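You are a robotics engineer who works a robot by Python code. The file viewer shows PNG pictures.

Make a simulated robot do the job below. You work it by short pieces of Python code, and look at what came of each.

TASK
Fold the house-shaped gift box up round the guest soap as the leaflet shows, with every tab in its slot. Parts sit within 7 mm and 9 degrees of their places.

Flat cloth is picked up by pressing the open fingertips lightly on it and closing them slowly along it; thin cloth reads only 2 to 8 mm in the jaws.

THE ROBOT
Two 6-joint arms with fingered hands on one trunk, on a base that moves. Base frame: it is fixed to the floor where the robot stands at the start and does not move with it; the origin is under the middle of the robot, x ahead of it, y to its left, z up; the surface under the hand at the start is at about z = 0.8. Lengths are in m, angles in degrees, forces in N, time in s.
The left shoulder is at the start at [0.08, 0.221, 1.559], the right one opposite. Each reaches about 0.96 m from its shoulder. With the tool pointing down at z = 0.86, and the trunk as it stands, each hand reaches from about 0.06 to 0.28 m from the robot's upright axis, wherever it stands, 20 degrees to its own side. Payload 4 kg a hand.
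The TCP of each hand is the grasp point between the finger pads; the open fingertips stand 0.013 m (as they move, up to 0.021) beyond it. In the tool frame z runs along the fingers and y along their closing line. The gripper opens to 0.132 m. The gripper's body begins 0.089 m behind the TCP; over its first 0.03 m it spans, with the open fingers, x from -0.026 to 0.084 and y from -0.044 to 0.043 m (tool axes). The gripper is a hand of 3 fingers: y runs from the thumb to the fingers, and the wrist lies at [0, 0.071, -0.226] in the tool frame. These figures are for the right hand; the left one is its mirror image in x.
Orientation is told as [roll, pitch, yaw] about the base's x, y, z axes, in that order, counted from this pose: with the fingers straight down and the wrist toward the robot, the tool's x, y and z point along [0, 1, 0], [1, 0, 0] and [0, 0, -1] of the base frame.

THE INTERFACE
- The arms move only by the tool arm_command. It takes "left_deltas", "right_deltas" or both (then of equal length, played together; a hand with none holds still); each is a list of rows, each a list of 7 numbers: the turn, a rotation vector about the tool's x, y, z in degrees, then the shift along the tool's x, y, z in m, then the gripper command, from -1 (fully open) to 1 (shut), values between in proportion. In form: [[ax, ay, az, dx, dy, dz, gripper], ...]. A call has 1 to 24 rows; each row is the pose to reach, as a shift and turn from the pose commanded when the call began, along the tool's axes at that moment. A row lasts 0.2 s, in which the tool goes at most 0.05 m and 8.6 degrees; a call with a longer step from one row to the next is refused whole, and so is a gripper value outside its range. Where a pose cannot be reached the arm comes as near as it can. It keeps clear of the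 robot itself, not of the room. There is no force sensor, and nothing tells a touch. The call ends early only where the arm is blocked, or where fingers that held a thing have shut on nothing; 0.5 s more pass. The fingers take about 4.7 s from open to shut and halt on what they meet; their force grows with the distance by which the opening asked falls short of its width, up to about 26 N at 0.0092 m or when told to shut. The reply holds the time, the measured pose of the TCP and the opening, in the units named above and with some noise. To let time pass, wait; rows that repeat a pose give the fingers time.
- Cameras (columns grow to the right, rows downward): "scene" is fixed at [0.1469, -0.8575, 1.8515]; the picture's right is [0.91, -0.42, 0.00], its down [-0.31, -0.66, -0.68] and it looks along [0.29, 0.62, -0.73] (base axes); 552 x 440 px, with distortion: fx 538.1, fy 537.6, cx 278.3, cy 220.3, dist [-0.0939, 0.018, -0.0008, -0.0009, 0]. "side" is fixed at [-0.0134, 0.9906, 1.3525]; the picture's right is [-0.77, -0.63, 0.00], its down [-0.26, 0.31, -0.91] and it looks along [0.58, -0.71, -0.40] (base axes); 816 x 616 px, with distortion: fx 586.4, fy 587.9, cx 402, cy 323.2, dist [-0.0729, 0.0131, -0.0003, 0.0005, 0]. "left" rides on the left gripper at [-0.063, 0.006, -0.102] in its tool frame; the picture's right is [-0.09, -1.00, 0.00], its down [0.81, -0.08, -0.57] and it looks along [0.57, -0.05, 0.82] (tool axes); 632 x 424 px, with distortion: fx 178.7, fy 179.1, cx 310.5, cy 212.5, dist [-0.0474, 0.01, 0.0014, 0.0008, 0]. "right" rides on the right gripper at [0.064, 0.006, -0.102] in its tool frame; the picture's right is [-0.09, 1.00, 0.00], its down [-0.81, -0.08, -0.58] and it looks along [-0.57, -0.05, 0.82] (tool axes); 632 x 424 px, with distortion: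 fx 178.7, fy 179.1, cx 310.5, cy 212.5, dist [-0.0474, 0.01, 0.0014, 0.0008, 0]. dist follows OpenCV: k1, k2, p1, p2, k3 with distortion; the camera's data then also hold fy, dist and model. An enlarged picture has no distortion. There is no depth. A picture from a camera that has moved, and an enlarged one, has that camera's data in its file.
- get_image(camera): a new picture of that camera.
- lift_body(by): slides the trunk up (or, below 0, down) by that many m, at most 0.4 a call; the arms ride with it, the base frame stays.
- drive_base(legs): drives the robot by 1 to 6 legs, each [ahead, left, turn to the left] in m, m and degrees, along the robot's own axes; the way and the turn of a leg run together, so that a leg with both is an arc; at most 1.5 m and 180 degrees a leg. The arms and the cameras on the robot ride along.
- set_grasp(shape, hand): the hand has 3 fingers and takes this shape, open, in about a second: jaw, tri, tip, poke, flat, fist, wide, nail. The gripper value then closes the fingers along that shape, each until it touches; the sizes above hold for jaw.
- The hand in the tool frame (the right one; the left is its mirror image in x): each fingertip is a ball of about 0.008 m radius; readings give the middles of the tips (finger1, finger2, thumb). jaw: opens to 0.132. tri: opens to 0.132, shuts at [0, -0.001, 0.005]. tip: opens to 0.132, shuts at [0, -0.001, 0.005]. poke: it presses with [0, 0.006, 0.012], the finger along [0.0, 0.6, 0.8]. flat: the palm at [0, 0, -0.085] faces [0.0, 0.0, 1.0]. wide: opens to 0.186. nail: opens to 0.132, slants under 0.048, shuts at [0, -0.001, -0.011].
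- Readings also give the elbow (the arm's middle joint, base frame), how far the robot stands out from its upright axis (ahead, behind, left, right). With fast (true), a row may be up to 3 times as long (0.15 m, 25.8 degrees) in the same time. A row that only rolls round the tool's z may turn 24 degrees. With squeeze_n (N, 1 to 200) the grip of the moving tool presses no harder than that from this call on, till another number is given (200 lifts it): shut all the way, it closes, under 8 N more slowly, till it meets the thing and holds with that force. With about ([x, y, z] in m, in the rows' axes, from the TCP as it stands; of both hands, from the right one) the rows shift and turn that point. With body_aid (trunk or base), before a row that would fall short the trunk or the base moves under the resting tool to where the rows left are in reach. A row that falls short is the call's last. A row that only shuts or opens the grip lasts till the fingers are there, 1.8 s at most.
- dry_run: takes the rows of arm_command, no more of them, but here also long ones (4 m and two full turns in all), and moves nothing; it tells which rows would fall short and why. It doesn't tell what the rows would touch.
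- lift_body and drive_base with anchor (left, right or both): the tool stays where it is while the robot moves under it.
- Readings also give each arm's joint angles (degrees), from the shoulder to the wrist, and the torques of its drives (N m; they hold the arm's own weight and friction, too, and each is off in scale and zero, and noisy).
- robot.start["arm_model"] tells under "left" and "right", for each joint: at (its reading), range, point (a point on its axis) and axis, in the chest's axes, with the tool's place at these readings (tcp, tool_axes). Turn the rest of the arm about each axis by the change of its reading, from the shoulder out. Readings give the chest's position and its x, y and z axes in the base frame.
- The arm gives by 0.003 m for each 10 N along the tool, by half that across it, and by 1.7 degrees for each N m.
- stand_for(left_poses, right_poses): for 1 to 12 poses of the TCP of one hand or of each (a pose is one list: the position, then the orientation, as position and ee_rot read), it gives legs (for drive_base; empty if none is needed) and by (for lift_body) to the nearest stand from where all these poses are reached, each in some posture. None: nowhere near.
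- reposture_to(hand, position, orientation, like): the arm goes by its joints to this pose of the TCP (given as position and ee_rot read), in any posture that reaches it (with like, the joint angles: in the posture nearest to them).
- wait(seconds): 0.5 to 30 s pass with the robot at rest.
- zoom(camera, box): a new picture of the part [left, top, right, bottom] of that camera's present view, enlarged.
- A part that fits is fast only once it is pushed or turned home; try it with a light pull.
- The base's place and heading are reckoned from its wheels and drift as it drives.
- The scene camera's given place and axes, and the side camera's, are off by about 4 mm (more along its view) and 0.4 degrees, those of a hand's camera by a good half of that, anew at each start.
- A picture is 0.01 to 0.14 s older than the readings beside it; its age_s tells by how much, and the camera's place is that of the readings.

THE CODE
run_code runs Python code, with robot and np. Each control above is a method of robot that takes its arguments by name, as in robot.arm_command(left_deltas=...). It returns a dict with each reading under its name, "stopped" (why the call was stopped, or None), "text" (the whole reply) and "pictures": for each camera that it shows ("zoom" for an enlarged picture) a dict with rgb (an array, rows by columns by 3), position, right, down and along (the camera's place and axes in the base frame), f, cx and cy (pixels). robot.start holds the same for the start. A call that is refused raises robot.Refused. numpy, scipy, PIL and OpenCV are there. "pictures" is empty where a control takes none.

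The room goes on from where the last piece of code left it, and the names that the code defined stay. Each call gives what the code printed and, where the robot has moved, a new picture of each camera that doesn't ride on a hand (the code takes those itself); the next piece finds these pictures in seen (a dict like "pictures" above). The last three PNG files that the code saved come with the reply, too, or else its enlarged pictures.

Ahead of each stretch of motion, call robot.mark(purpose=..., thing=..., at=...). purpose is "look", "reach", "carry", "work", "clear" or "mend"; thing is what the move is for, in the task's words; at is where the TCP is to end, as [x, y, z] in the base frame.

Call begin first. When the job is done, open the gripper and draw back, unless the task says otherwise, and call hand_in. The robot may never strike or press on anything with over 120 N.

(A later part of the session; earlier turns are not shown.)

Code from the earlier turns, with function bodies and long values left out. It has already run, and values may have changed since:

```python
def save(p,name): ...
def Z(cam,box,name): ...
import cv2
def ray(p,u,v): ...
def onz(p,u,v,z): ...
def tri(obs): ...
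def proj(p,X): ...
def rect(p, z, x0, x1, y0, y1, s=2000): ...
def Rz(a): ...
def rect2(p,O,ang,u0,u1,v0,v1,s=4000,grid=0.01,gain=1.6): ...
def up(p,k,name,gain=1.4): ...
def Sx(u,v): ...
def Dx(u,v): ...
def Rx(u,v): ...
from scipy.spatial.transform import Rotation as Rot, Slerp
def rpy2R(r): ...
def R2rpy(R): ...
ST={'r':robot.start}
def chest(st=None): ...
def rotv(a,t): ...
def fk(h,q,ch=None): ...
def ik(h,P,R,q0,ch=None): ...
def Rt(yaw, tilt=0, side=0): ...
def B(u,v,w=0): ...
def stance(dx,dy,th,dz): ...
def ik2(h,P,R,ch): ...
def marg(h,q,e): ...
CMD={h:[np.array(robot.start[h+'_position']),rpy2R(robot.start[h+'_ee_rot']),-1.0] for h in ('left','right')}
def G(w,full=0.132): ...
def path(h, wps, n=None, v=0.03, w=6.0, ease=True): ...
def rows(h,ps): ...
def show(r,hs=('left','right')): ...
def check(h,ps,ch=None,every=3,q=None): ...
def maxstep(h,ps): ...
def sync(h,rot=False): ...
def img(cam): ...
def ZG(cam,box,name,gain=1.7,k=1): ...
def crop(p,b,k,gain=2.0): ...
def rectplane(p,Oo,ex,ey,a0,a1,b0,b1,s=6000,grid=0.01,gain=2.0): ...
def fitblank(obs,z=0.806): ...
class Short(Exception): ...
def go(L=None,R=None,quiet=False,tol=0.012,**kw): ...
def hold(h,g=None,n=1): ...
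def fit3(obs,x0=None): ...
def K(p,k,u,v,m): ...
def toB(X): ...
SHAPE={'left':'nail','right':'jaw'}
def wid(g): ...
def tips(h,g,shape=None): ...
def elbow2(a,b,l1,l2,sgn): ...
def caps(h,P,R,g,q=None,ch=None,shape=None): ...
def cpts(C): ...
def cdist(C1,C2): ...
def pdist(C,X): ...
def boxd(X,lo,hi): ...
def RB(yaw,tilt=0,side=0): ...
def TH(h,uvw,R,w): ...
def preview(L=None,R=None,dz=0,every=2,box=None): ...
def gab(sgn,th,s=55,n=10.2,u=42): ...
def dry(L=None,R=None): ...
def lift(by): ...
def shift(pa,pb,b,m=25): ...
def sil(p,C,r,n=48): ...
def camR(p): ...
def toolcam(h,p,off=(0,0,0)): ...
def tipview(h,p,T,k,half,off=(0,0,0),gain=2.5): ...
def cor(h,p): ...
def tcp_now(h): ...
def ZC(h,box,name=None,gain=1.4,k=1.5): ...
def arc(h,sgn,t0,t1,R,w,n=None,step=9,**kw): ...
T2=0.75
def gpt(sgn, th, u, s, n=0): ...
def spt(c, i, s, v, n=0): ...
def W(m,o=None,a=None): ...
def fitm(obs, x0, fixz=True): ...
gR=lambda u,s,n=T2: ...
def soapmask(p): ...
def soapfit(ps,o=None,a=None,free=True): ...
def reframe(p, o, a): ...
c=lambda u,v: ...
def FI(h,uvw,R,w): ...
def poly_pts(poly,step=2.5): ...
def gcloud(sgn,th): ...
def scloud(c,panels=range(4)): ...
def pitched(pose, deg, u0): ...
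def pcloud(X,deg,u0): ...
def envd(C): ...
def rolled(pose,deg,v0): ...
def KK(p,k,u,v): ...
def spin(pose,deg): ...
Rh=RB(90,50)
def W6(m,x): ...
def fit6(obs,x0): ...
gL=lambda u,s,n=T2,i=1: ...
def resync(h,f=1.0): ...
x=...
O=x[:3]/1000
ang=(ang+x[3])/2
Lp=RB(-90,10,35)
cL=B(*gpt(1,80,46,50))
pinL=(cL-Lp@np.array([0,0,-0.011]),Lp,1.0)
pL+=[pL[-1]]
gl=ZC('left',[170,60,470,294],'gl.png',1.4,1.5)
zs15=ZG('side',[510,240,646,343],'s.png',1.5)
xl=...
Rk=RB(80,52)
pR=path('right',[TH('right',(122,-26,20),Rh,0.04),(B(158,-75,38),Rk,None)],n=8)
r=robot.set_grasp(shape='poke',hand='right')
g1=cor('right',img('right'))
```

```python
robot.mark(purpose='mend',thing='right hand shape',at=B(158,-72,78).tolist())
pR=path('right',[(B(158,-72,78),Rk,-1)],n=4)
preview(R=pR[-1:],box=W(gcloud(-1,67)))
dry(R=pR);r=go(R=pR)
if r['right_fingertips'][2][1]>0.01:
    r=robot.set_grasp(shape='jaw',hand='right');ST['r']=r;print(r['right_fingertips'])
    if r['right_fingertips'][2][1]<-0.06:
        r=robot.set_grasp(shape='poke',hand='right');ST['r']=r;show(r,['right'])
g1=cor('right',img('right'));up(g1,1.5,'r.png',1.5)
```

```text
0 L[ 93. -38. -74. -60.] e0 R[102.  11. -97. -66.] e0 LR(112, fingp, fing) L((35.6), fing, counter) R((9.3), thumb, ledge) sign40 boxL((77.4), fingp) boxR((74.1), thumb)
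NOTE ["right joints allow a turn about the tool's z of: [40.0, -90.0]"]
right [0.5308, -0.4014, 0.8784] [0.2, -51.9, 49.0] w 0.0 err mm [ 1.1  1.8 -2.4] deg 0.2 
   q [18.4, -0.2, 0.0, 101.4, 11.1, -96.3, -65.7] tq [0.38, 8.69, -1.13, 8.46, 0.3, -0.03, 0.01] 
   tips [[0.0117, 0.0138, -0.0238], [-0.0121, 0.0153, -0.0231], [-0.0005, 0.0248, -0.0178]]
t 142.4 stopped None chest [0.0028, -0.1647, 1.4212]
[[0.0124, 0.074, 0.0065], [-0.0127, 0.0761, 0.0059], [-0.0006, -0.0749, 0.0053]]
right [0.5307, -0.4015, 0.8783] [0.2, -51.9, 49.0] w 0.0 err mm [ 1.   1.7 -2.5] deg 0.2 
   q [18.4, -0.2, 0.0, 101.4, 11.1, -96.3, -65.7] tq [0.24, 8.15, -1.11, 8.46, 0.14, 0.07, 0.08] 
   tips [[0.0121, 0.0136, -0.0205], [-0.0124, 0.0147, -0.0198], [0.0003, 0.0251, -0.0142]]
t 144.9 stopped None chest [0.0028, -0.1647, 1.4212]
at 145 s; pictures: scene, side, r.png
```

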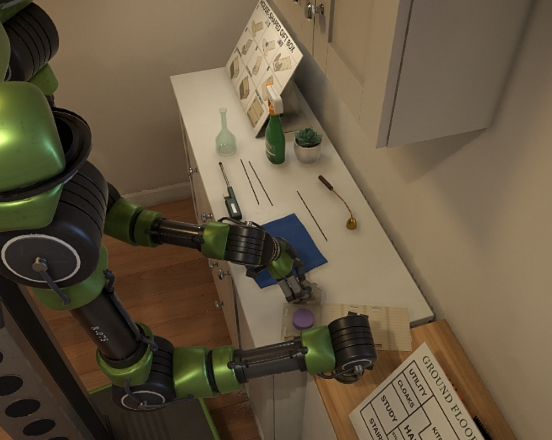

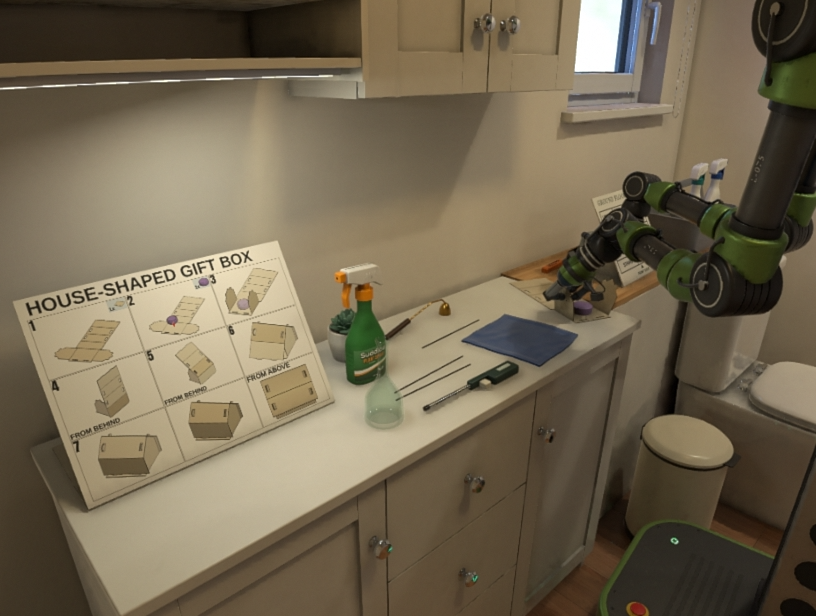

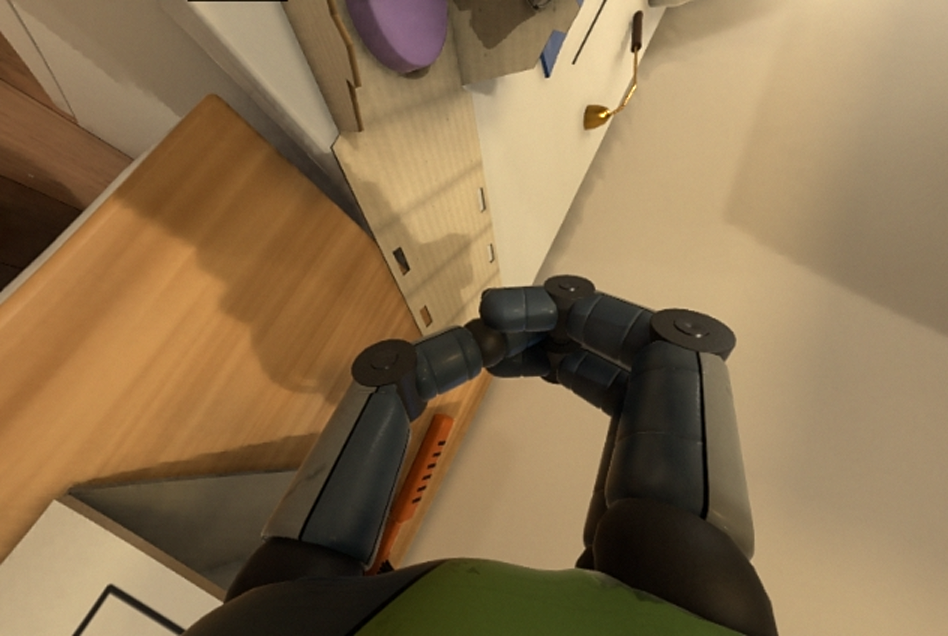

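```python
r=go(R=hold('right',-1.0,8),squeeze_n=200)
for yaw in (60,70,80):
    for tl in (98,105):
        for uvw in ((150,-68,9),(150,-35,9),(95,-35,80),(70,-35,85)):
            C=caps('right',*TH('right',uvw,RB(yaw,tl),0.132));print(yaw,tl,uvw,envd(C),pdist(C,W(gcloud(-1,67))),toB(C[2][2]).round(0),toB(C[5][2]).round(0))
```

```text
NOTE ["right joints allow a turn about the tool's z of: [40.0, -90.0]"]
right [0.5307, -0.4015, 0.8783] [0.2, -51.9, 49.0] w 0.0 err mm [ 1.   1.7 -2.5] deg 0.2 
   q [18.4, -0.2, 0.0, 101.3, 11.1, -96.3, -65.7] tq [0.17, 8.05, -0.81, 8.36, 0.2, 0.01, 0.09] 
   tips [[0.0123, 0.015, -0.0238], [-0.0121, 0.0147, -0.0237], [-0.0003, 0.0255, -0.0183]]
t 146.7 stopped None chest [0.0028, -0.1647, 1.4212]
60 98 (150, -68, 9) ((np.float64(1.5), 'thumb', 'ledge'), ('sign', np.float64(53.7), 'body')) (np.float64(47.0), 'cam') [151. -91. 156.] [130. -79. 156.]
60 98 (150, -35, 9) ((np.float64(1.7), 'thumb', 'counter'), ('sign', np.float64(68.8), 'body')) (np.float64(14.3), 'cam') [151. -58. 156.] [130. -46. 156.]
60 98 (95, -35, 80) ((np.float64(72.5), 'thumb', 'counter'), ('sign', np.float64(137.8), 'body')) (np.float64(15.4), 'thumbp') [ 96. -58. 227.] [ 75. -46. 227.]
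60 98 (70, -35, 85) ((np.float64(77.5), 'thumb', 'counter'), ('sign', np.float64(161.7), 'body')) (np.float64(13.7), 'thumbp') [ 71. -58. 232.] [ 50. -46. 232.]
60 105 (150, -68, 9) ((np.float64(0.6), 'body', 'ledge'), ('sign', np.float64(48.7), 'body')) (np.float64(51.5), 'thumb') [ 142. -106.  153.] [121. -94. 153.]
60 105 (150, -35, 9) ((np.float64(-2.5), 'body', 'ledge'), ('sign', np.float64(64.4), 'body')) (np.float64(21.1), 'cam') [142. -73. 153.] [121. -61. 153.]
60 105 (95, -35, 80) ((np.float64(72.5), 'thumb', 'counter'), ('sign', np.float64(132.7), 'body')) (np.float64(9.0), 'thumbp') [ 87. -73. 224.] [ 66. -61. 224.]
60 105 (70, -35, 85) ((np.float64(77.5), 'thumb', 'counter'), ('sign', np.float64(156.6), 'body')) (np.float64(7.4), 'thumbp') [ 62. -73. 229.] [ 41. -61. 229.]
70 98 (150, -68, 9) ((np.float64(1.5), 'thumb', 'ledge'), ('sign', np.float64(33.2), 'body')) (np.float64(54.9), 'thumb') [155. -91. 156.] [132. -82. 156.]
70 98 (150, -35, 9) ((np.float64(1.7), 'thumb', 'counter'), ('sign', np.float64(47.4), 'body')) (np.float64(31.5), 'cam') [155. -58. 156.] [132. -49. 156.]
70 98 (95, -35, 80) ((np.float64(72.5), 'thumb', 'counter'), ('sign', np.float64(117.0), 'body')) (np.float64(17.7), 'thumbp') [100. -58. 227.] [ 77. -49. 227.]
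70 98 (70, -35, 85) ((np.float64(77.5), 'thumb', 'counter'), ('sign', np.float64(141.2), 'body')) (np.float64(14.0), 'thumbp') [ 75. -58. 232.] [ 52. -49. 232.]
70 105 (150, -68, 9) ((np.float64(-2.5), 'body', 'ledge'), ('sign', np.float64(27.6), 'body')) (np.float64(55.2), 'thumb') [ 148. -107.  153.] [126. -99. 153.]
70 105 (150, -35, 9) ((np.float64(-2.5), 'body', 'ledge'), ('sign', np.float64(41.9), 'neck')) (np.float64(40.5), 'cam') [148. -74. 153.] [126. -66. 153.]
70 105 (95, -35, 80) ((np.float64(72.5), 'thumb', 'counter'), ('sign', np.float64(111.3), 'body')) (np.float64(11.9), 'thumbp') [ 93. -74. 224.] [ 71. -66. 224.]
70 105 (70, -35, 85) ((np.float64(77.5), 'thumb', 'counter'), ('sign', np.float64(135.5), 'body')) (np.float64(7.8), 'thumbp') [ 68. -74. 229.] [ 46. -66. 229.]
80 98 (150, -68, 9) ((np.float64(1.5), 'thumb', 'ledge'), ('sign', np.float64(12.3), 'body')) (np.float64(56.5), 'thumb') [158. -89. 156.] [135. -85. 156.]
80 98 (150, -35, 9) ((np.float64(1.7), 'thumb', 'counter'), ('sign', np.float64(23.8), 'neck')) (np.float64(49.0), 'thumbp') [158. -56. 156.] [135. -52. 156.]
80 98 (95, -35, 80) ((np.float64(72.5), 'thumb', 'counter'), ('sign', np.float64(96.2), 'body')) (np.float64(22.3), 'thumb') [103. -56. 227.] [ 80. -52. 227.]
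80 98 (70, -35, 85) ((np.float64(77.5), 'thumb', 'counter'), ('sign', np.float64(120.4), 'body')) (np.float64(17.4), 'thumbp') [ 78. -56. 232.] [ 55. -52. 232.]
80 105 (150, -68, 9) ((np.float64(-2.5), 'body', 'ledge'), ('sign', np.float64(5.9), 'body')) (np.float64(56.5), 'thumb') [ 155. -107.  153.] [ 132. -103.  153.]
80 105 (150, -35, 9) ((np.float64(-2.5), 'body', 'ledge'), ('sign', np.float64(16.2), 'neck')) (np.float64(50.5), 'thumb') [155. -74. 153.] [132. -70. 153.]
80 105 (95, -35, 80) ((np.float64(70.2), 'body', 'ledge'), ('sign', np.float64(90.0), 'body')) (np.float64(17.6), 'thumbp') [100. -74. 224.] [ 77. -70. 224.]
80 105 (70, -35, 85) ((np.float64(77.5), 'thumb', 'counter'), ('sign', np.float64(114.0), 'body')) (np.float64(12.1), 'thumbp') [ 75. -74. 229.] [ 52. -70. 229.]
at 147 s; pictures: scene, side
```

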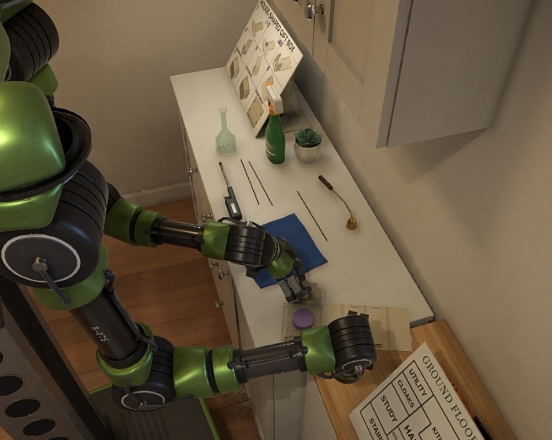

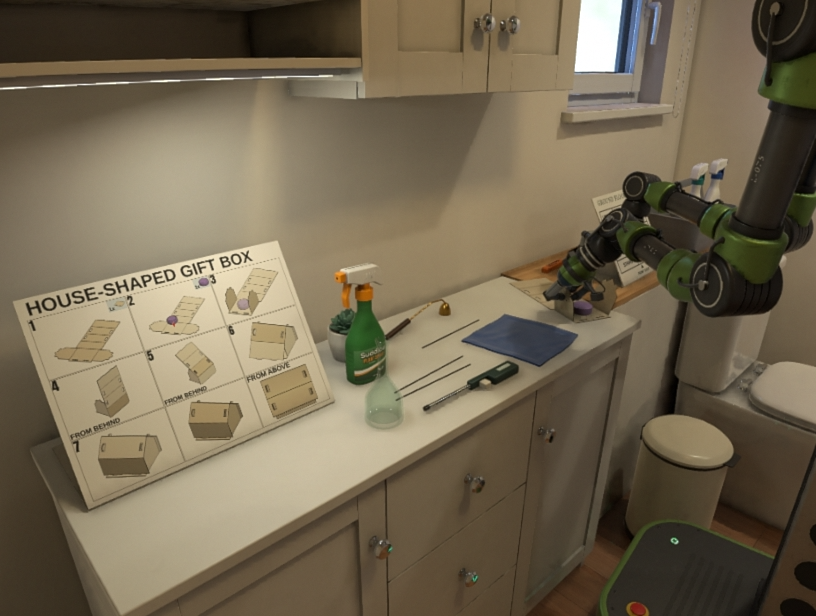

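```python
r=robot.set_grasp(shape='jaw',hand='right');ST['r']=r;print(r['right_fingertips'])
resync('right',0.6)
R0_=RB(63,90)
pR=path('right',[TH('right',(155,-100,20),RB(72,70),0.132),TH('right',(166,-72,10),R0_,0.132)],n=10)
pinL=tuple(CMD['left'])
pL=[pitched(pinL,-d,0) for d in np.interp(np.arange(10),[0,3,9],[0,0,9])]
preview(pL,pR,every=2,box=W(np.vstack([gcloud(-1,67),scloud([0,0,0,0])])))
robot.mark(purpose='reach',thing='gift box back wall and roof',at=pR[-1][0].tolist())
if min(envd(caps('right',*p_))[1][1] for p_ in pR)>12:
    dry(pL,pR);go(pL,pR)
g1=cor('right',img('right'));up(g1,1.5,'r.png',1.5)
zs16=ZG('side',[500,225,636,328],'s.png',1.5)
```

```text
[[0.0117, 0.0737, 0.0062], [-0.0116, 0.0747, 0.0062], [-0.0002, -0.0748, 0.0048]]
resync right [ 0.7  1.4 -1.7]
0 L[ 93. -38. -74. -60.] e0 R[102.  12. -96. -65.] e0 LR(113, fingp, fing) L((35.6), fing, counter) R((9.0), thumb, ledge) sign40 boxL((55.9), thumb) boxR((48.8), thumb)
2 L[ 93. -38. -74. -60.] e0 R[103.  20. -90. -66.] e0 LR(125, fingp, fing) L((35.6), fing, counter) R((12.7), thumb, ledge) sign41 boxL((55.9), thumb) boxR((45.9), thumb)
4 L[ 94. -39. -73. -59.] e0 R[102.  28. -83. -67.] e0 LR(136, fingp, fing) L((36.6), fing, counter) R((12.1), thumb, ledge) sign42 boxL((57.6), thumb) boxR((37.0), thumb)
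6 L[ 95. -40. -70. -56.] e0 R[ 99.  38. -73. -71.] e0 LR(142, fingp, cam) L((38.4), fing, counter) R((8.5), thumb, ledge) sign41 boxL((61.0), thumb) boxR((24.3), thumb)
8 L[ 96. -42. -68. -53.] e0 R[ 94.  47. -64. -76.] e0 LR(134, fingp, cam) L((40.0), fing, counter) R((3.5), thumb, ledge) sign38 boxL((64.4), thumb) boxR((11.1), thumb)
9 L[ 96. -43. -66. -52.] e0 R[ 93.  49. -63. -77.] e0 LR(133, fingp, cam) L((40.8), fing, counter) R((2.5), thumb, ledge) sign38 boxL((66.1), thumb) boxR((9.0), thumb)
NOTE ["left joints allow a turn about the tool's z of: [80.0, -260.0]", "right joints allow a turn about the tool's z of: [280.0, -50.0]"]
left [0.4999, -0.234, 0.8515] [44.5, -10.1, -122.6] w 0.0 err mm [0.5 0.4 1.4] deg 0.42 
   q [-42.6, -3.7, 0.0, 96.4, -42.8, -66.1, -51.3] tq [0.39, 5.82, -1.36, 6.61, -0.49, 0.52, 0.27] 
   tips [[-0.0121, 0.0073, -0.0114], [0.0125, 0.007, -0.0125], [0.0005, -0.0062, -0.0139]]
right [0.5331, -0.41, 0.8875] [134.5, -89.9, -102.6] w 0.1306 err mm [-0.1 -0.6  0.2] deg 0.17 
   q [29.3, -11.1, 0.0, 92.8, 49.2, -62.7, -77.3] tq [0.7, 4.05, -0.93, 7.87, 0.78, 0.11, 0.05] 
   tips [[0.0122, 0.0741, 0.005], [-0.0118, 0.0736, 0.0057], [0.0, -0.0767, 0.0038]]
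t 150.2 stopped None chest [0.0025, -0.1631, 1.4219]
at 150 s; pictures: scene, side, r.png, s.png
```

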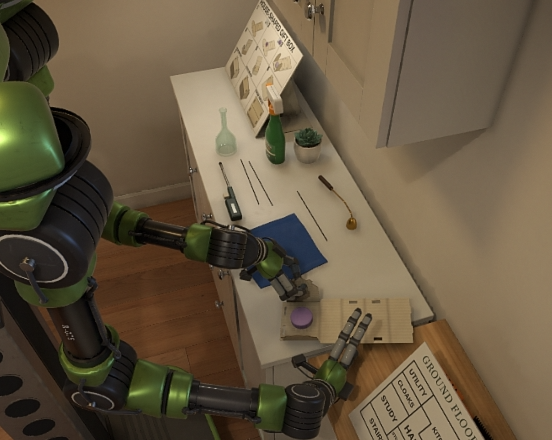

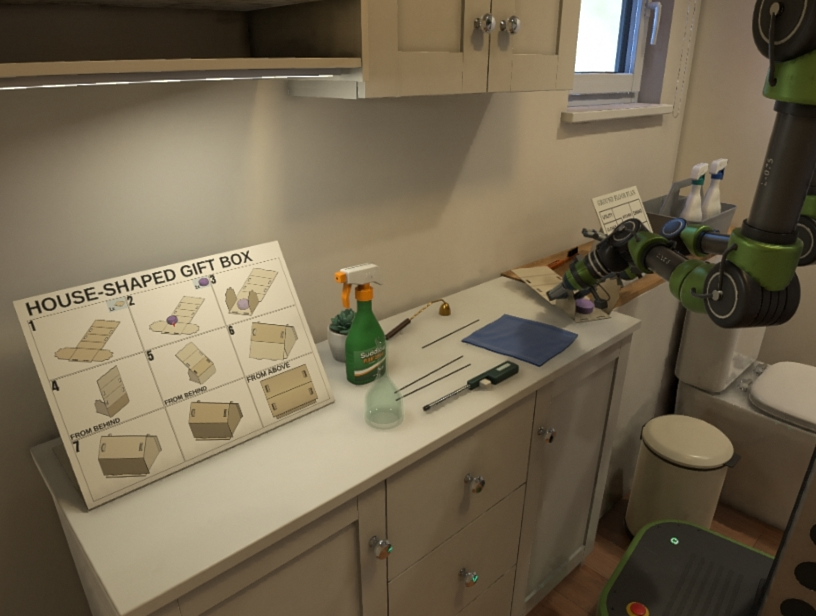

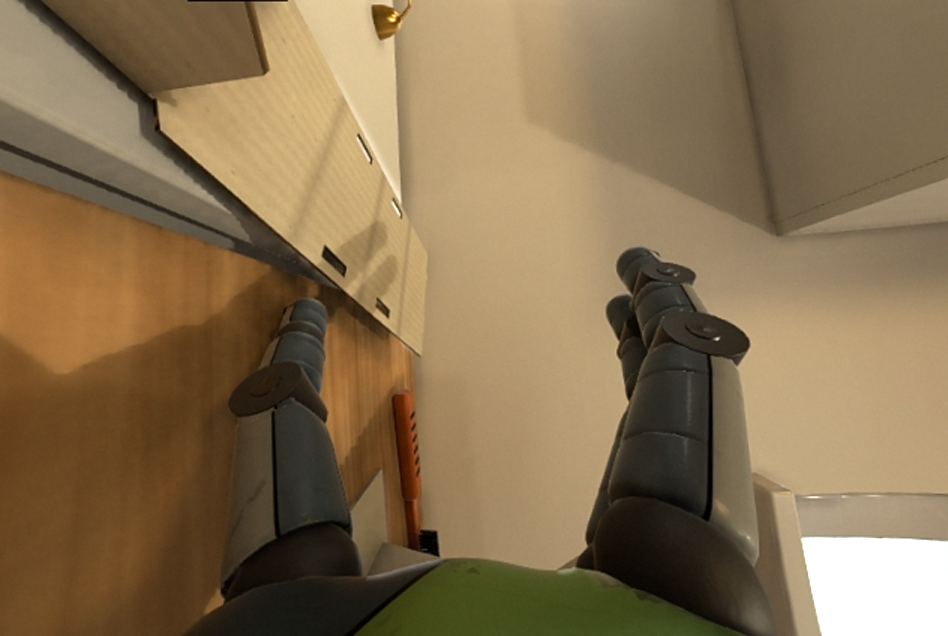

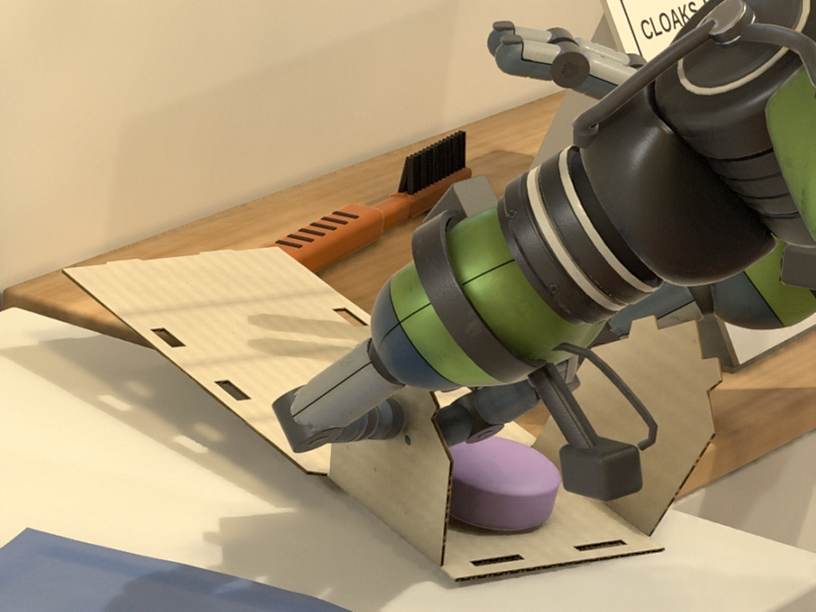

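```python
x=fit6([(zs16,*uv,m) for uv,m in zip([(454,579),(664,548),(63,269),(305,471),(232,390),(167,337),(348,317),(279,249)],[(0,50),(0,-50),(289,57.6),(91,57.6),(162.8,47.7),(214.7,47.7),(214.7,-47.7),(289,-57.6)])],[])
def onv(p,u,v,vv):
    o,d=ray(p,u,v);o=toB(o);d=d@Rz(ang);return o+d*(vv-o[1])/d[1]
print(onv(g1,334/1.5,261/1.5,-47.7),onv(g1,383/1.5,307/1.5,-47.7),onv(g1,161/1.5,130/1.5,-57.6),onv(g1,421/1.5,355/1.5,-57.6))
print('thumb',toB(tcp_now('right')+R0_@np.array([0,-.0755,.004])))
zc=ZG('scene',[270,280,362,353],'c.png',1.5,1.5)
```

```text
dO [-9.3  7.  10.4] roll,pitch,yaw [ 1.8 -7.1  1.2] par [] res 2.7
[157.9845 -47.7     23.4381] [204.1097 -47.7     31.5963] [ 91.1335 -57.6     12.6994] [267.1028 -57.6     41.8661]
thumb [165.212  -72.6572  10.7876]
at 150 s; pictures: c.png
```

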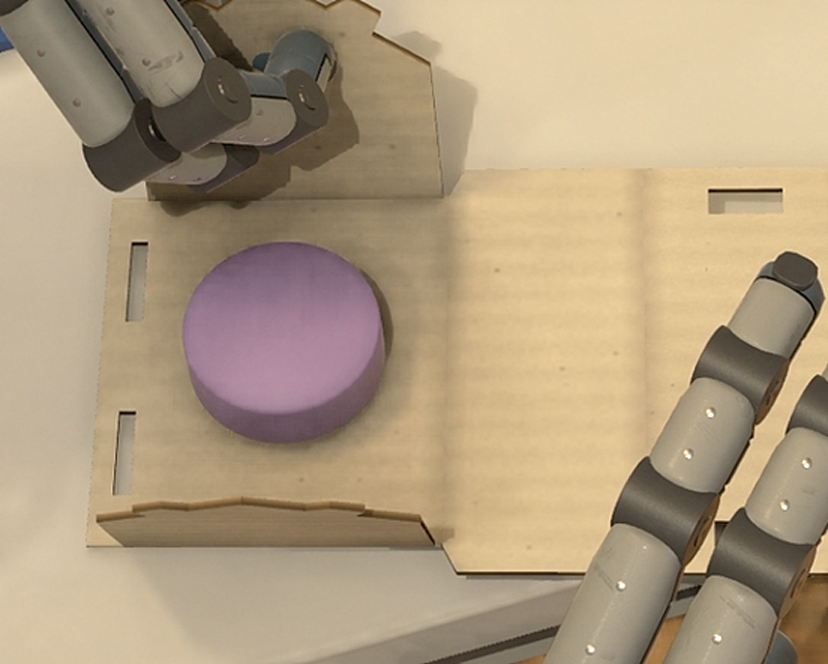

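```python
R1_=RB(64,95)
pR=path('right',[TH('right',(179,-42,9.5),R1_,0.132)],n=6)
pR=pR+[pR[-1]]*5
pL=[pitched(pinL,-d,0) for d in [9]*6+[7.5,5,2.5,0.8,0]]
preview(pL,pR,every=5,box=W(gcloud(-1,67)))
dry(pL,pR);go(pL,pR)
robot.mark(purpose='clear',thing='gift box left gable',at=CMD['left'][0].tolist())
r=robot.set_grasp(shape='jaw',hand='left');ST['r']=r;CMD['left'][2]=-1.0;SHAPE['left']='jaw';show(r,['left'])
gl=cor('left',img('left'));up(gl,1.5,'l.png',1.3)
zs16=ZG('side',[500,225,636,328],'s.png',1.5)
zc=ZG('scene',[270,280,362,353],'c.png',1.5,1.5)
```

```text
0 L[ 96. -43. -66. -51.] e0 R[ 92.  49. -62. -78.] e0 LR(131, fingp, cam) L((40.8), fing, counter) R((2.4), thumb, ledge) sign37 boxL((78.2), fingp) boxR((45.5), cam)
5 L[ 96. -43. -66. -51.] e0 R[ 87.  56. -58. -82.] e0 LR(115, fingp, cam) L((40.8), fing, counter) R((2.0), thumb, ledge) sign36 boxL((78.2), fingp) boxR((26.1), cam)
10 L[ 93. -38. -74. -60.] e0 R[ 87.  56. -58. -82.] e0 LR(111, fingp, cam) L((35.6), fing, counter) R((2.0), thumb, ledge) sign36 boxL((77.4), fingp) boxR((26.1), cam)
NOTE ["left joints allow a turn about the tool's z of: [80.0, -250.0]", "right joints allow a turn about the tool's z of: [240.0, -50.0]"]
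left [0.507, -0.2376, 0.843] [35.2, -10.2, -120.9] w 0.0 err mm [1.5 0.5 0.6] deg 0.3 
   q [-41.5, 1.7, 0.0, 93.1, -38.1, -73.7, -59.7] tq [1.33, 6.38, -1.21, 5.98, -0.4, 0.2, 0.25] 
   tips [[-0.0121, 0.0073, -0.0114], [0.0125, 0.007, -0.0125], [-0.0003, -0.0073, -0.0136]]
right [0.5553, -0.3956, 0.8862] [-179.8, -85.2, -147.3] w 0.1306 err mm [ 0.9 -1.6  0. ] deg 0.25 
   q [26.1, -8.3, 0.0, 86.6, 55.7, -57.9, -81.6] tq [0.54, 5.08, -1.01, 8.26, 0.75, 0.03, 0.07] 
   tips [[0.0122, 0.0741, 0.005], [-0.0118, 0.0736, 0.0057], [-0.0002, -0.0746, 0.0038]]
t 152.7 stopped None chest [0.0032, -0.1645, 1.4204]
left [0.507, -0.2377, 0.8428] [35.0, -10.2, -121.0] w 0.1295 err mm [1.5 0.4 0.4] deg 0.2 
   q [-41.5, 1.7, 0.0, 93.0, -38.1, -73.9, -59.7] tq [0.92, 6.9, -0.71, 6.54, -0.43, 0.37, 0.21] 
   tips [[-0.0121, 0.0714, 0.0058], [0.0112, 0.0724, 0.0063], [0.0005, -0.0726, 0.0049]]
t 153.6 stopped None chest [0.0032, -0.1645, 1.4204]
at 154 s; pictures: scene, side, l.png, s.png, c.png
```

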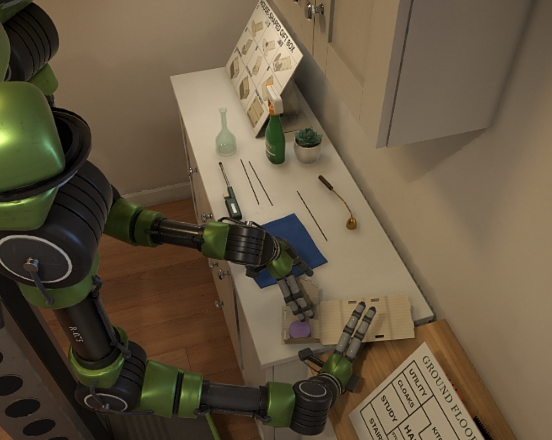

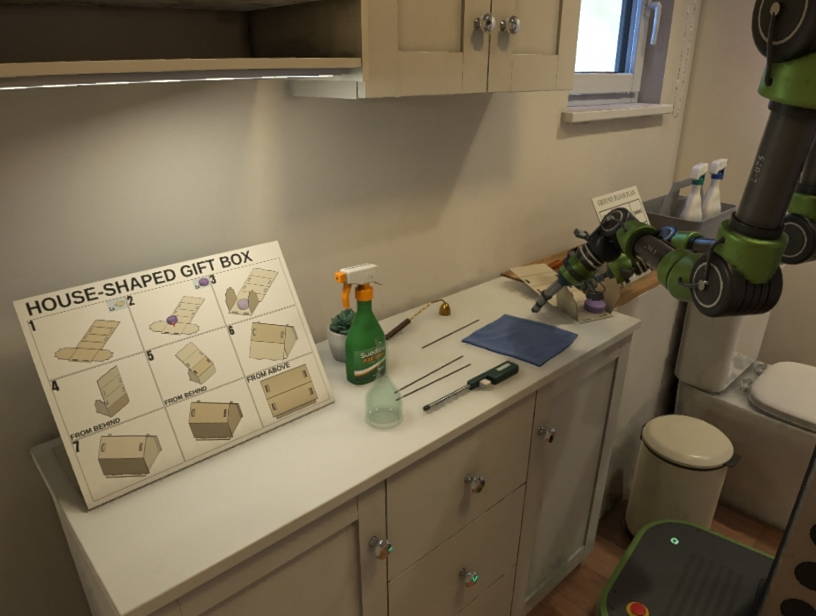

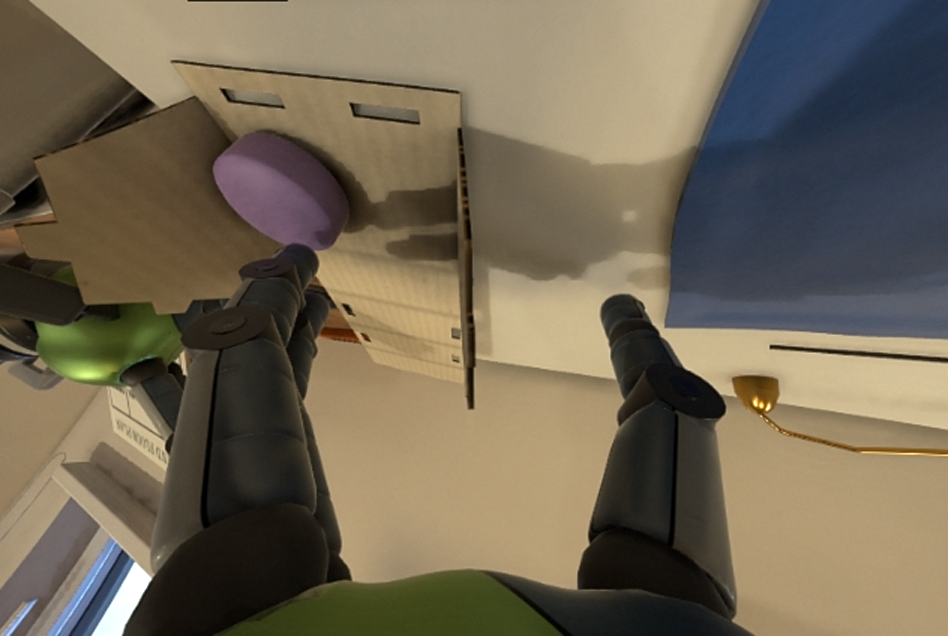

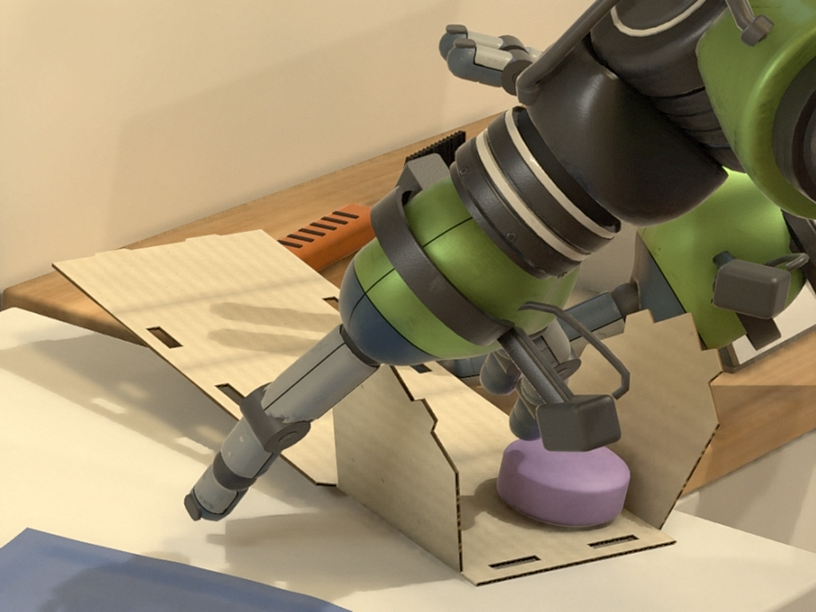

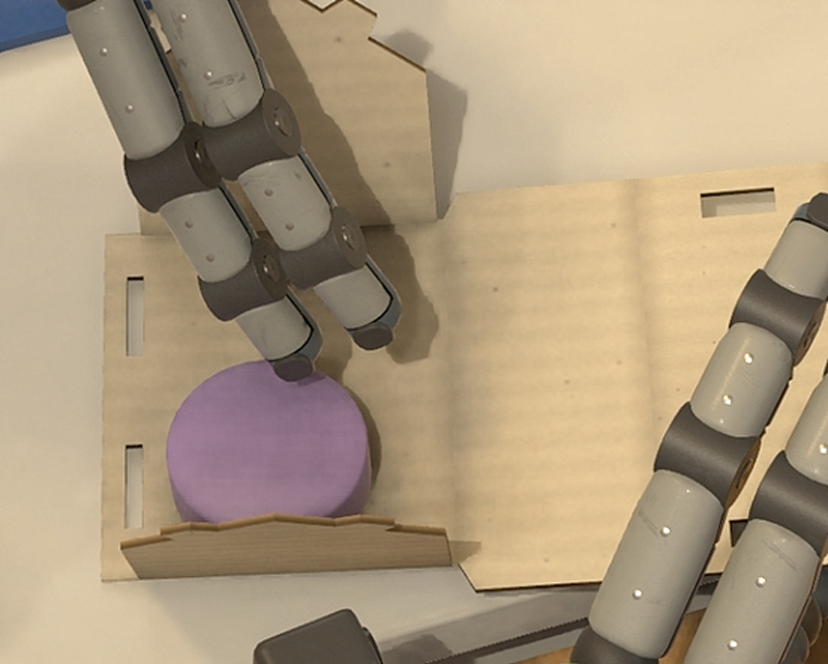

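```python
gl2=ZC('left',[0,20,340,290],'l.png',1.4,2)
x6=fit6([K(gl,1.5,460,95,(0,50)),K(gl,1.5,171,62,(0,-50)),K(gl,1.5,419,124,(10,36.7)),K(gl,1.5,226,101,(10,-36.7)),K(gl,1.5,34,159,gR(9.2,48.5,-T2)),K(gl,1.5,83,305,gR(47.5,80.5,-T2)),K(gl,1.5,456,333,(162.8,47.7)),K(gl,1.5,348,310,(162.8,-47.7)),K(gl,1.5,374,362,(289,-57.6)),K(gl,1.5,471,409,gL(47.5,80.5,0))],[67,80])
xc=fit6([K(zc,1.5,105,235,(0,50)),K(zc,1.5,101,579,(0,-50)),K(zc,1.5,455,193,(91,57.6)),K(zc,1.5,476,588,(91,-57.6)),K(zc,1.5,738,203,(162.8,47.7)),K(zc,1.5,121,545,gR(9.2,48.5,0)),K(zc,1.5,274,518,gR(47.5,80.5,0)),K(zc,1.5,425,70,gL(85.8,48.5,-T2))],[67,80])
def reframe6(p,x):
    Rb=Rz(ang)@Rot.from_euler('xyz',x[3:6],degrees=True).as_matrix()@Rz(ang).T;o=B(*x[:3])
    q=dict(p);q['position']=O+Rb.T@(np.array(p['position'])-o)
    for k_ in ('right','down','along'): q[k_]=Rb.T@np.array(p[k_])
    return q
def soapmask(p):
    a=cv2.GaussianBlur(p['rgb'],(3,3),0).astype(float);return ((a[...,2]>a[...,1]*0.93)&(a[...,0]>a[...,1]*1.2)&(a[...,0]>30)).astype(np.uint8)
print(soapfit([reframe6(gl2,x6)],free=False),soapfit([reframe6(gl2,x6)]))
q=reframe6(zc,xc);print([toB(onz(q,u/1.5,v/1.5,O[2]+.018)).round(1) for u,v in [(167,452),(369,452),(268,361)]])
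```

```text
dO [ 1.5 -8.  -2.5] roll,pitch,yaw [-0.1 -8.1  5. ] par [72.  73.6] res 2.1
dO [ 2.3 -8.5  6.9] roll,pitch,yaw [-0.1 -6.5  5.5] par [68.4 73.9] res 2.3
(array([ 42.7, -26.6]), np.float64(3.9)) (array([ 42.8, -26.4,  24.6,  19.4]), np.float64(3.0))
[array([ 17.8, -26.6,  18. ]), array([ 67.2, -29.6,  18. ]), array([43.1, -2.2, 18. ])]
at 154 s; pictures: l.png
```

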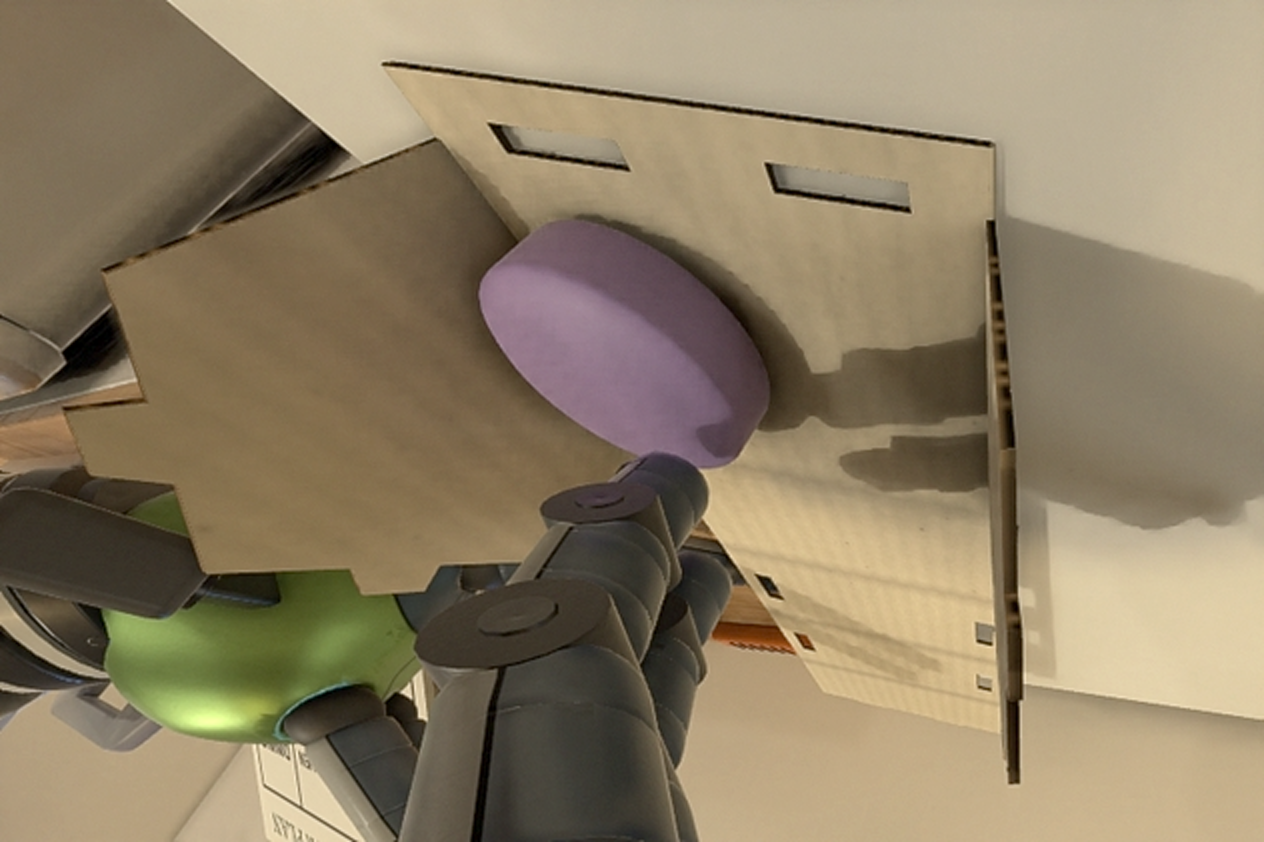

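```python
O=B(1.3,-8.3,0);ang+=5.2
def F1(uvw,R,w,h='left'): return (B(*uvw)-R@(tips(h,G(w))[1]+[-0.012,0,0]),R,G(w))
def thumbB(h,pose): return toB(pose[0]+pose[1]@tips(h,pose[2])[0]).round(1)
resync('left',0.6)
print('R thumb',thumbB('right',CMD['right']),'L f1',toB(CMD['left'][0]+CMD['left'][1]@np.array([-.012,.074,.005])))
a=F1((42.5,-26,26),RB(-90,12,35),0.075);b=F1((47.5,0.5,26),RB(-90,16.5,35),0.0465)
print(thumbB('left',a),thumbB('left',b),'gable+r',gab(1,73.7,s=19.5,n=9.3))
pL=path('left',[F1((41,-26,42),RB(-90,11,35),0.105),F1((41,-26,35),RB(-90,12,35),0.085),a],n=13)
bx=W(np.vstack([gcloud(1,73.7),gcloud(-1,69)]))
for p_ in pL[::3]+[a,b]:
    C=caps('left',*p_);print(pdist(C[:1],bx),pdist(C[1:],bx),pdist(C[1:],pcloud(bx,-8,0)),cdist(C,caps('right',*CMD['right'])),envd(C)[0])
```

```text
resync left [ 1.2  0.4 -0.1]
R thumb [173.9 -49.7   9.5] L f1 [ 43.5706 -12.7678  41.5796]
[51.8 65.1 14.5] [56.8 63.1 15.5] gable+r (42, np.float64(64.3991900393246), np.float64(16.10600280055282))
(np.float64(43.2), 'thumb') (np.float64(37.0), 'thumbp') (np.float64(33.6), 'thumbp') (83, 'fing', 'cam') (np.float64(16.1), 'thumb', 'counter')
(np.float64(32.4), 'thumb') (np.float64(27.6), 'thumbp') (np.float64(24.3), 'thumbp') (76, 'fing', 'cam') (np.float64(18.1), 'thumb', 'counter')
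(np.float64(19.5), 'thumb') (np.float64(18.6), 'thumbp') (np.float64(14.0), 'thumbp') (71, 'fingm', 'cam') (np.float64(18.7), 'thumb', 'counter')
(np.float64(8.1), 'thumb') (np.float64(9.5), 'thumbp') (np.float64(4.6), 'thumbp') (70, 'fingm', 'cam') (np.float64(13.7), 'thumb', 'counter')
(np.float64(1.3), 'thumb') (np.float64(2.1), 'thumbp') (np.float64(-2.3), 'thumbp') (68, 'fingm', 'cam') (np.float64(7.0), 'thumb', 'counter')
(np.float64(1.3), 'thumb') (np.float64(2.1), 'thumbp') (np.float64(-2.3), 'thumbp') (68, 'fingm', 'cam') (np.float64(7.0), 'thumb', 'counter')
(np.float64(-1.0), 'thumb') (np.float64(10.6), 'thumbp') (np.float64(7.3), 'thumbp') (88, 'fingp', 'cam') (np.float64(8.0), 'thumb', 'counter')
at 154 s; pictures: none, as the robot has not moved
```

```python
a=F1((42.5,-26,26),RB(-90,13,46),0.075);b=F1((47.5,0.5,26),RB(-90,17.5,46),0.0475)
pL=path('left',[F1((41,-26,42),RB(-90,11,42),0.105),F1((41,-26,35),RB(-90,12,46),0.085),a],n=13)
print([pdist(caps('left',*p_)[1:],pcloud(bx,-6,0))[0] for p_ in pL],thumbB('left',a),thumbB('left',b))
robot.mark(purpose='mend',thing='guest soap',at=b[0].tolist())
dry(L=pL);go(L=pL,squeeze_n=200)
zs16=ZG('side',[500,235,636,338],'s.png',1.5)
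gl2=ZC('left',[60,20,480,300],'l.png',1.4,1.7)
zc=ZG('scene',[262,280,354,353],'c.png',1.5,1.5)
```

```text
[np.float64(34.9), np.float64(33.2), np.float64(29.0), np.float64(25.0), np.float64(21.5), np.float64(18.8), np.float64(16.4), np.float64(14.0), np.float64(11.4), np.float64(8.6), np.float64(6.1), np.float64(5.2), np.float64(4.9)] [50.1 65.3 14.5] [55.1 64.3 15.6]
NOTE ["left joints allow a turn about the tool's z of: [100.0, -230.0]"]
left [0.479, -0.2695, 0.8325] [46.3, -13.6, -115.6] w 0.076 err mm [-0.8  0.   2.1] deg 0.71 
   q [-50.4, -1.2, 0.0, 90.2, -46.1, -72.1, -35.0] tq [0.12, 4.24, -0.7, 3.9, -0.03, -0.01, -0.25] 
   tips [[-0.0118, 0.0448, 0.0046], [0.0126, 0.0454, 0.0046], [-0.0002, -0.0486, 0.0038]]
t 156.9 stopped None chest [0.0013, -0.1639, 1.4222]
at 157 s; pictures: scene, side, s.png, l.png, c.png
```

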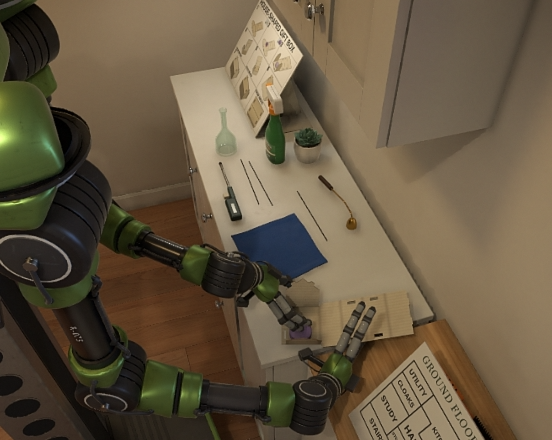

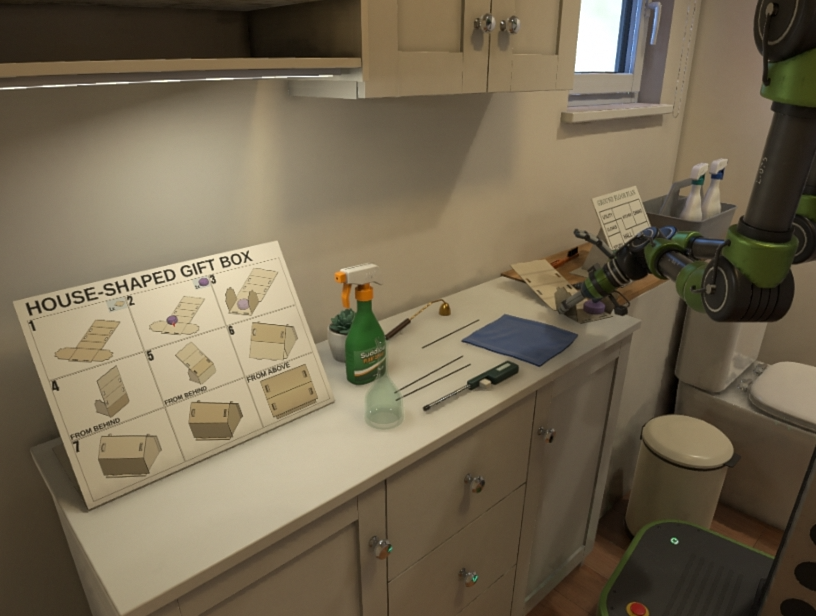

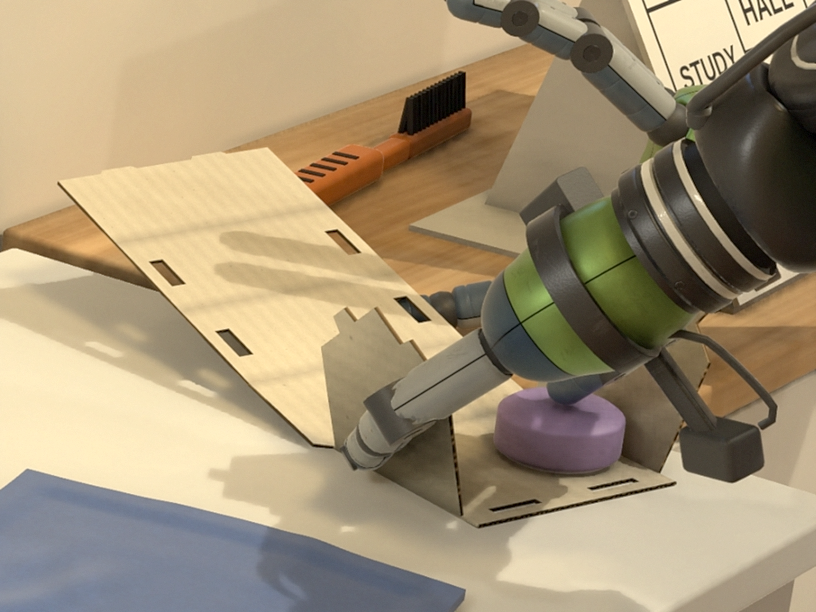

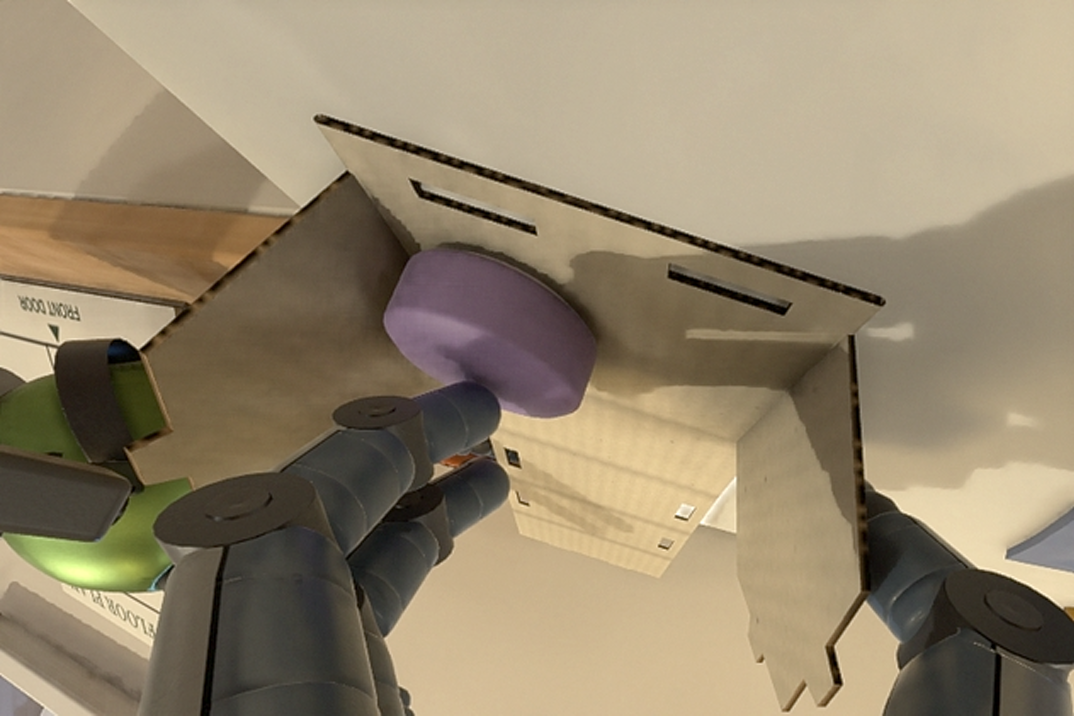

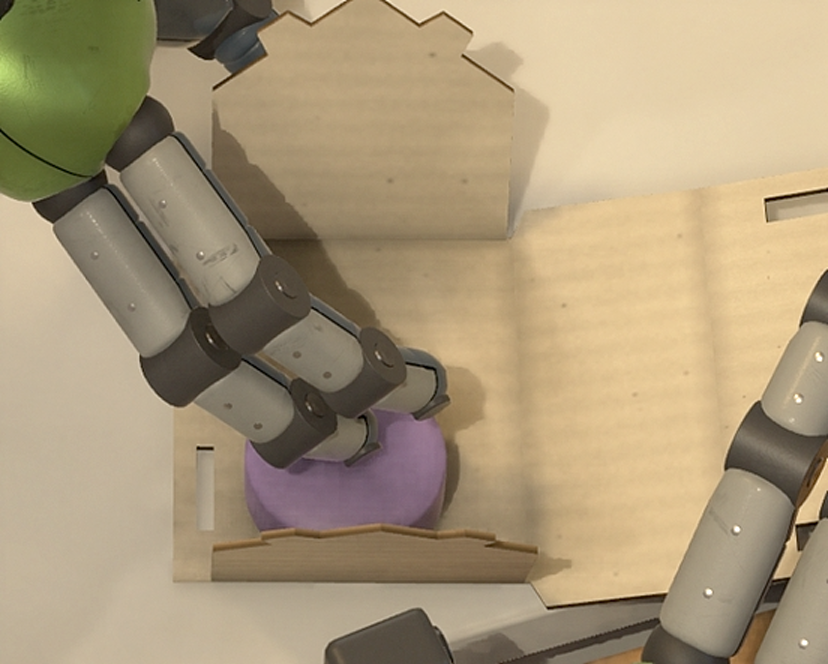

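```python
a2=F1((42.5,-25.5,27.2),RB(-90,13,46),0.072);b=F1((47.5,2,27.2),RB(-90,17.5,46),0.043)
pL=path('left',[a2,b],n=10)
dry(L=pL);go(L=pL)
zs17=ZG('side',[500,235,636,338],'s.png',1.5)
gl3=ZC('left',[60,20,480,300],'l.png',1.4,1.7)
zc=ZG('scene',[262,280,354,353],'c.png',1.5,1.5)
```

```text
NOTE ["left joints allow a turn about the tool's z of: [90.0, -240.0]"]
left [0.4899, -0.26, 0.832] [46.0, -17.5, -115.8] w 0.0428 err mm [ 0.1  0.2 -0.7] deg 0.04 
   q [-46.4, -1.9, 0.0, 91.4, -41.5, -68.7, -37.6] tq [0.48, 7.05, -1.07, 6.12, -0.39, 0.44, 0.22] 
   tips [[-0.0125, 0.0305, 0.0055], [0.0122, 0.0292, 0.005], [0.0003, -0.032, 0.0048]]
t 159.7 stopped None chest [0.0016, -0.1643, 1.4221]
at 160 s; pictures: scene, side, s.png, l.png, c.png
```

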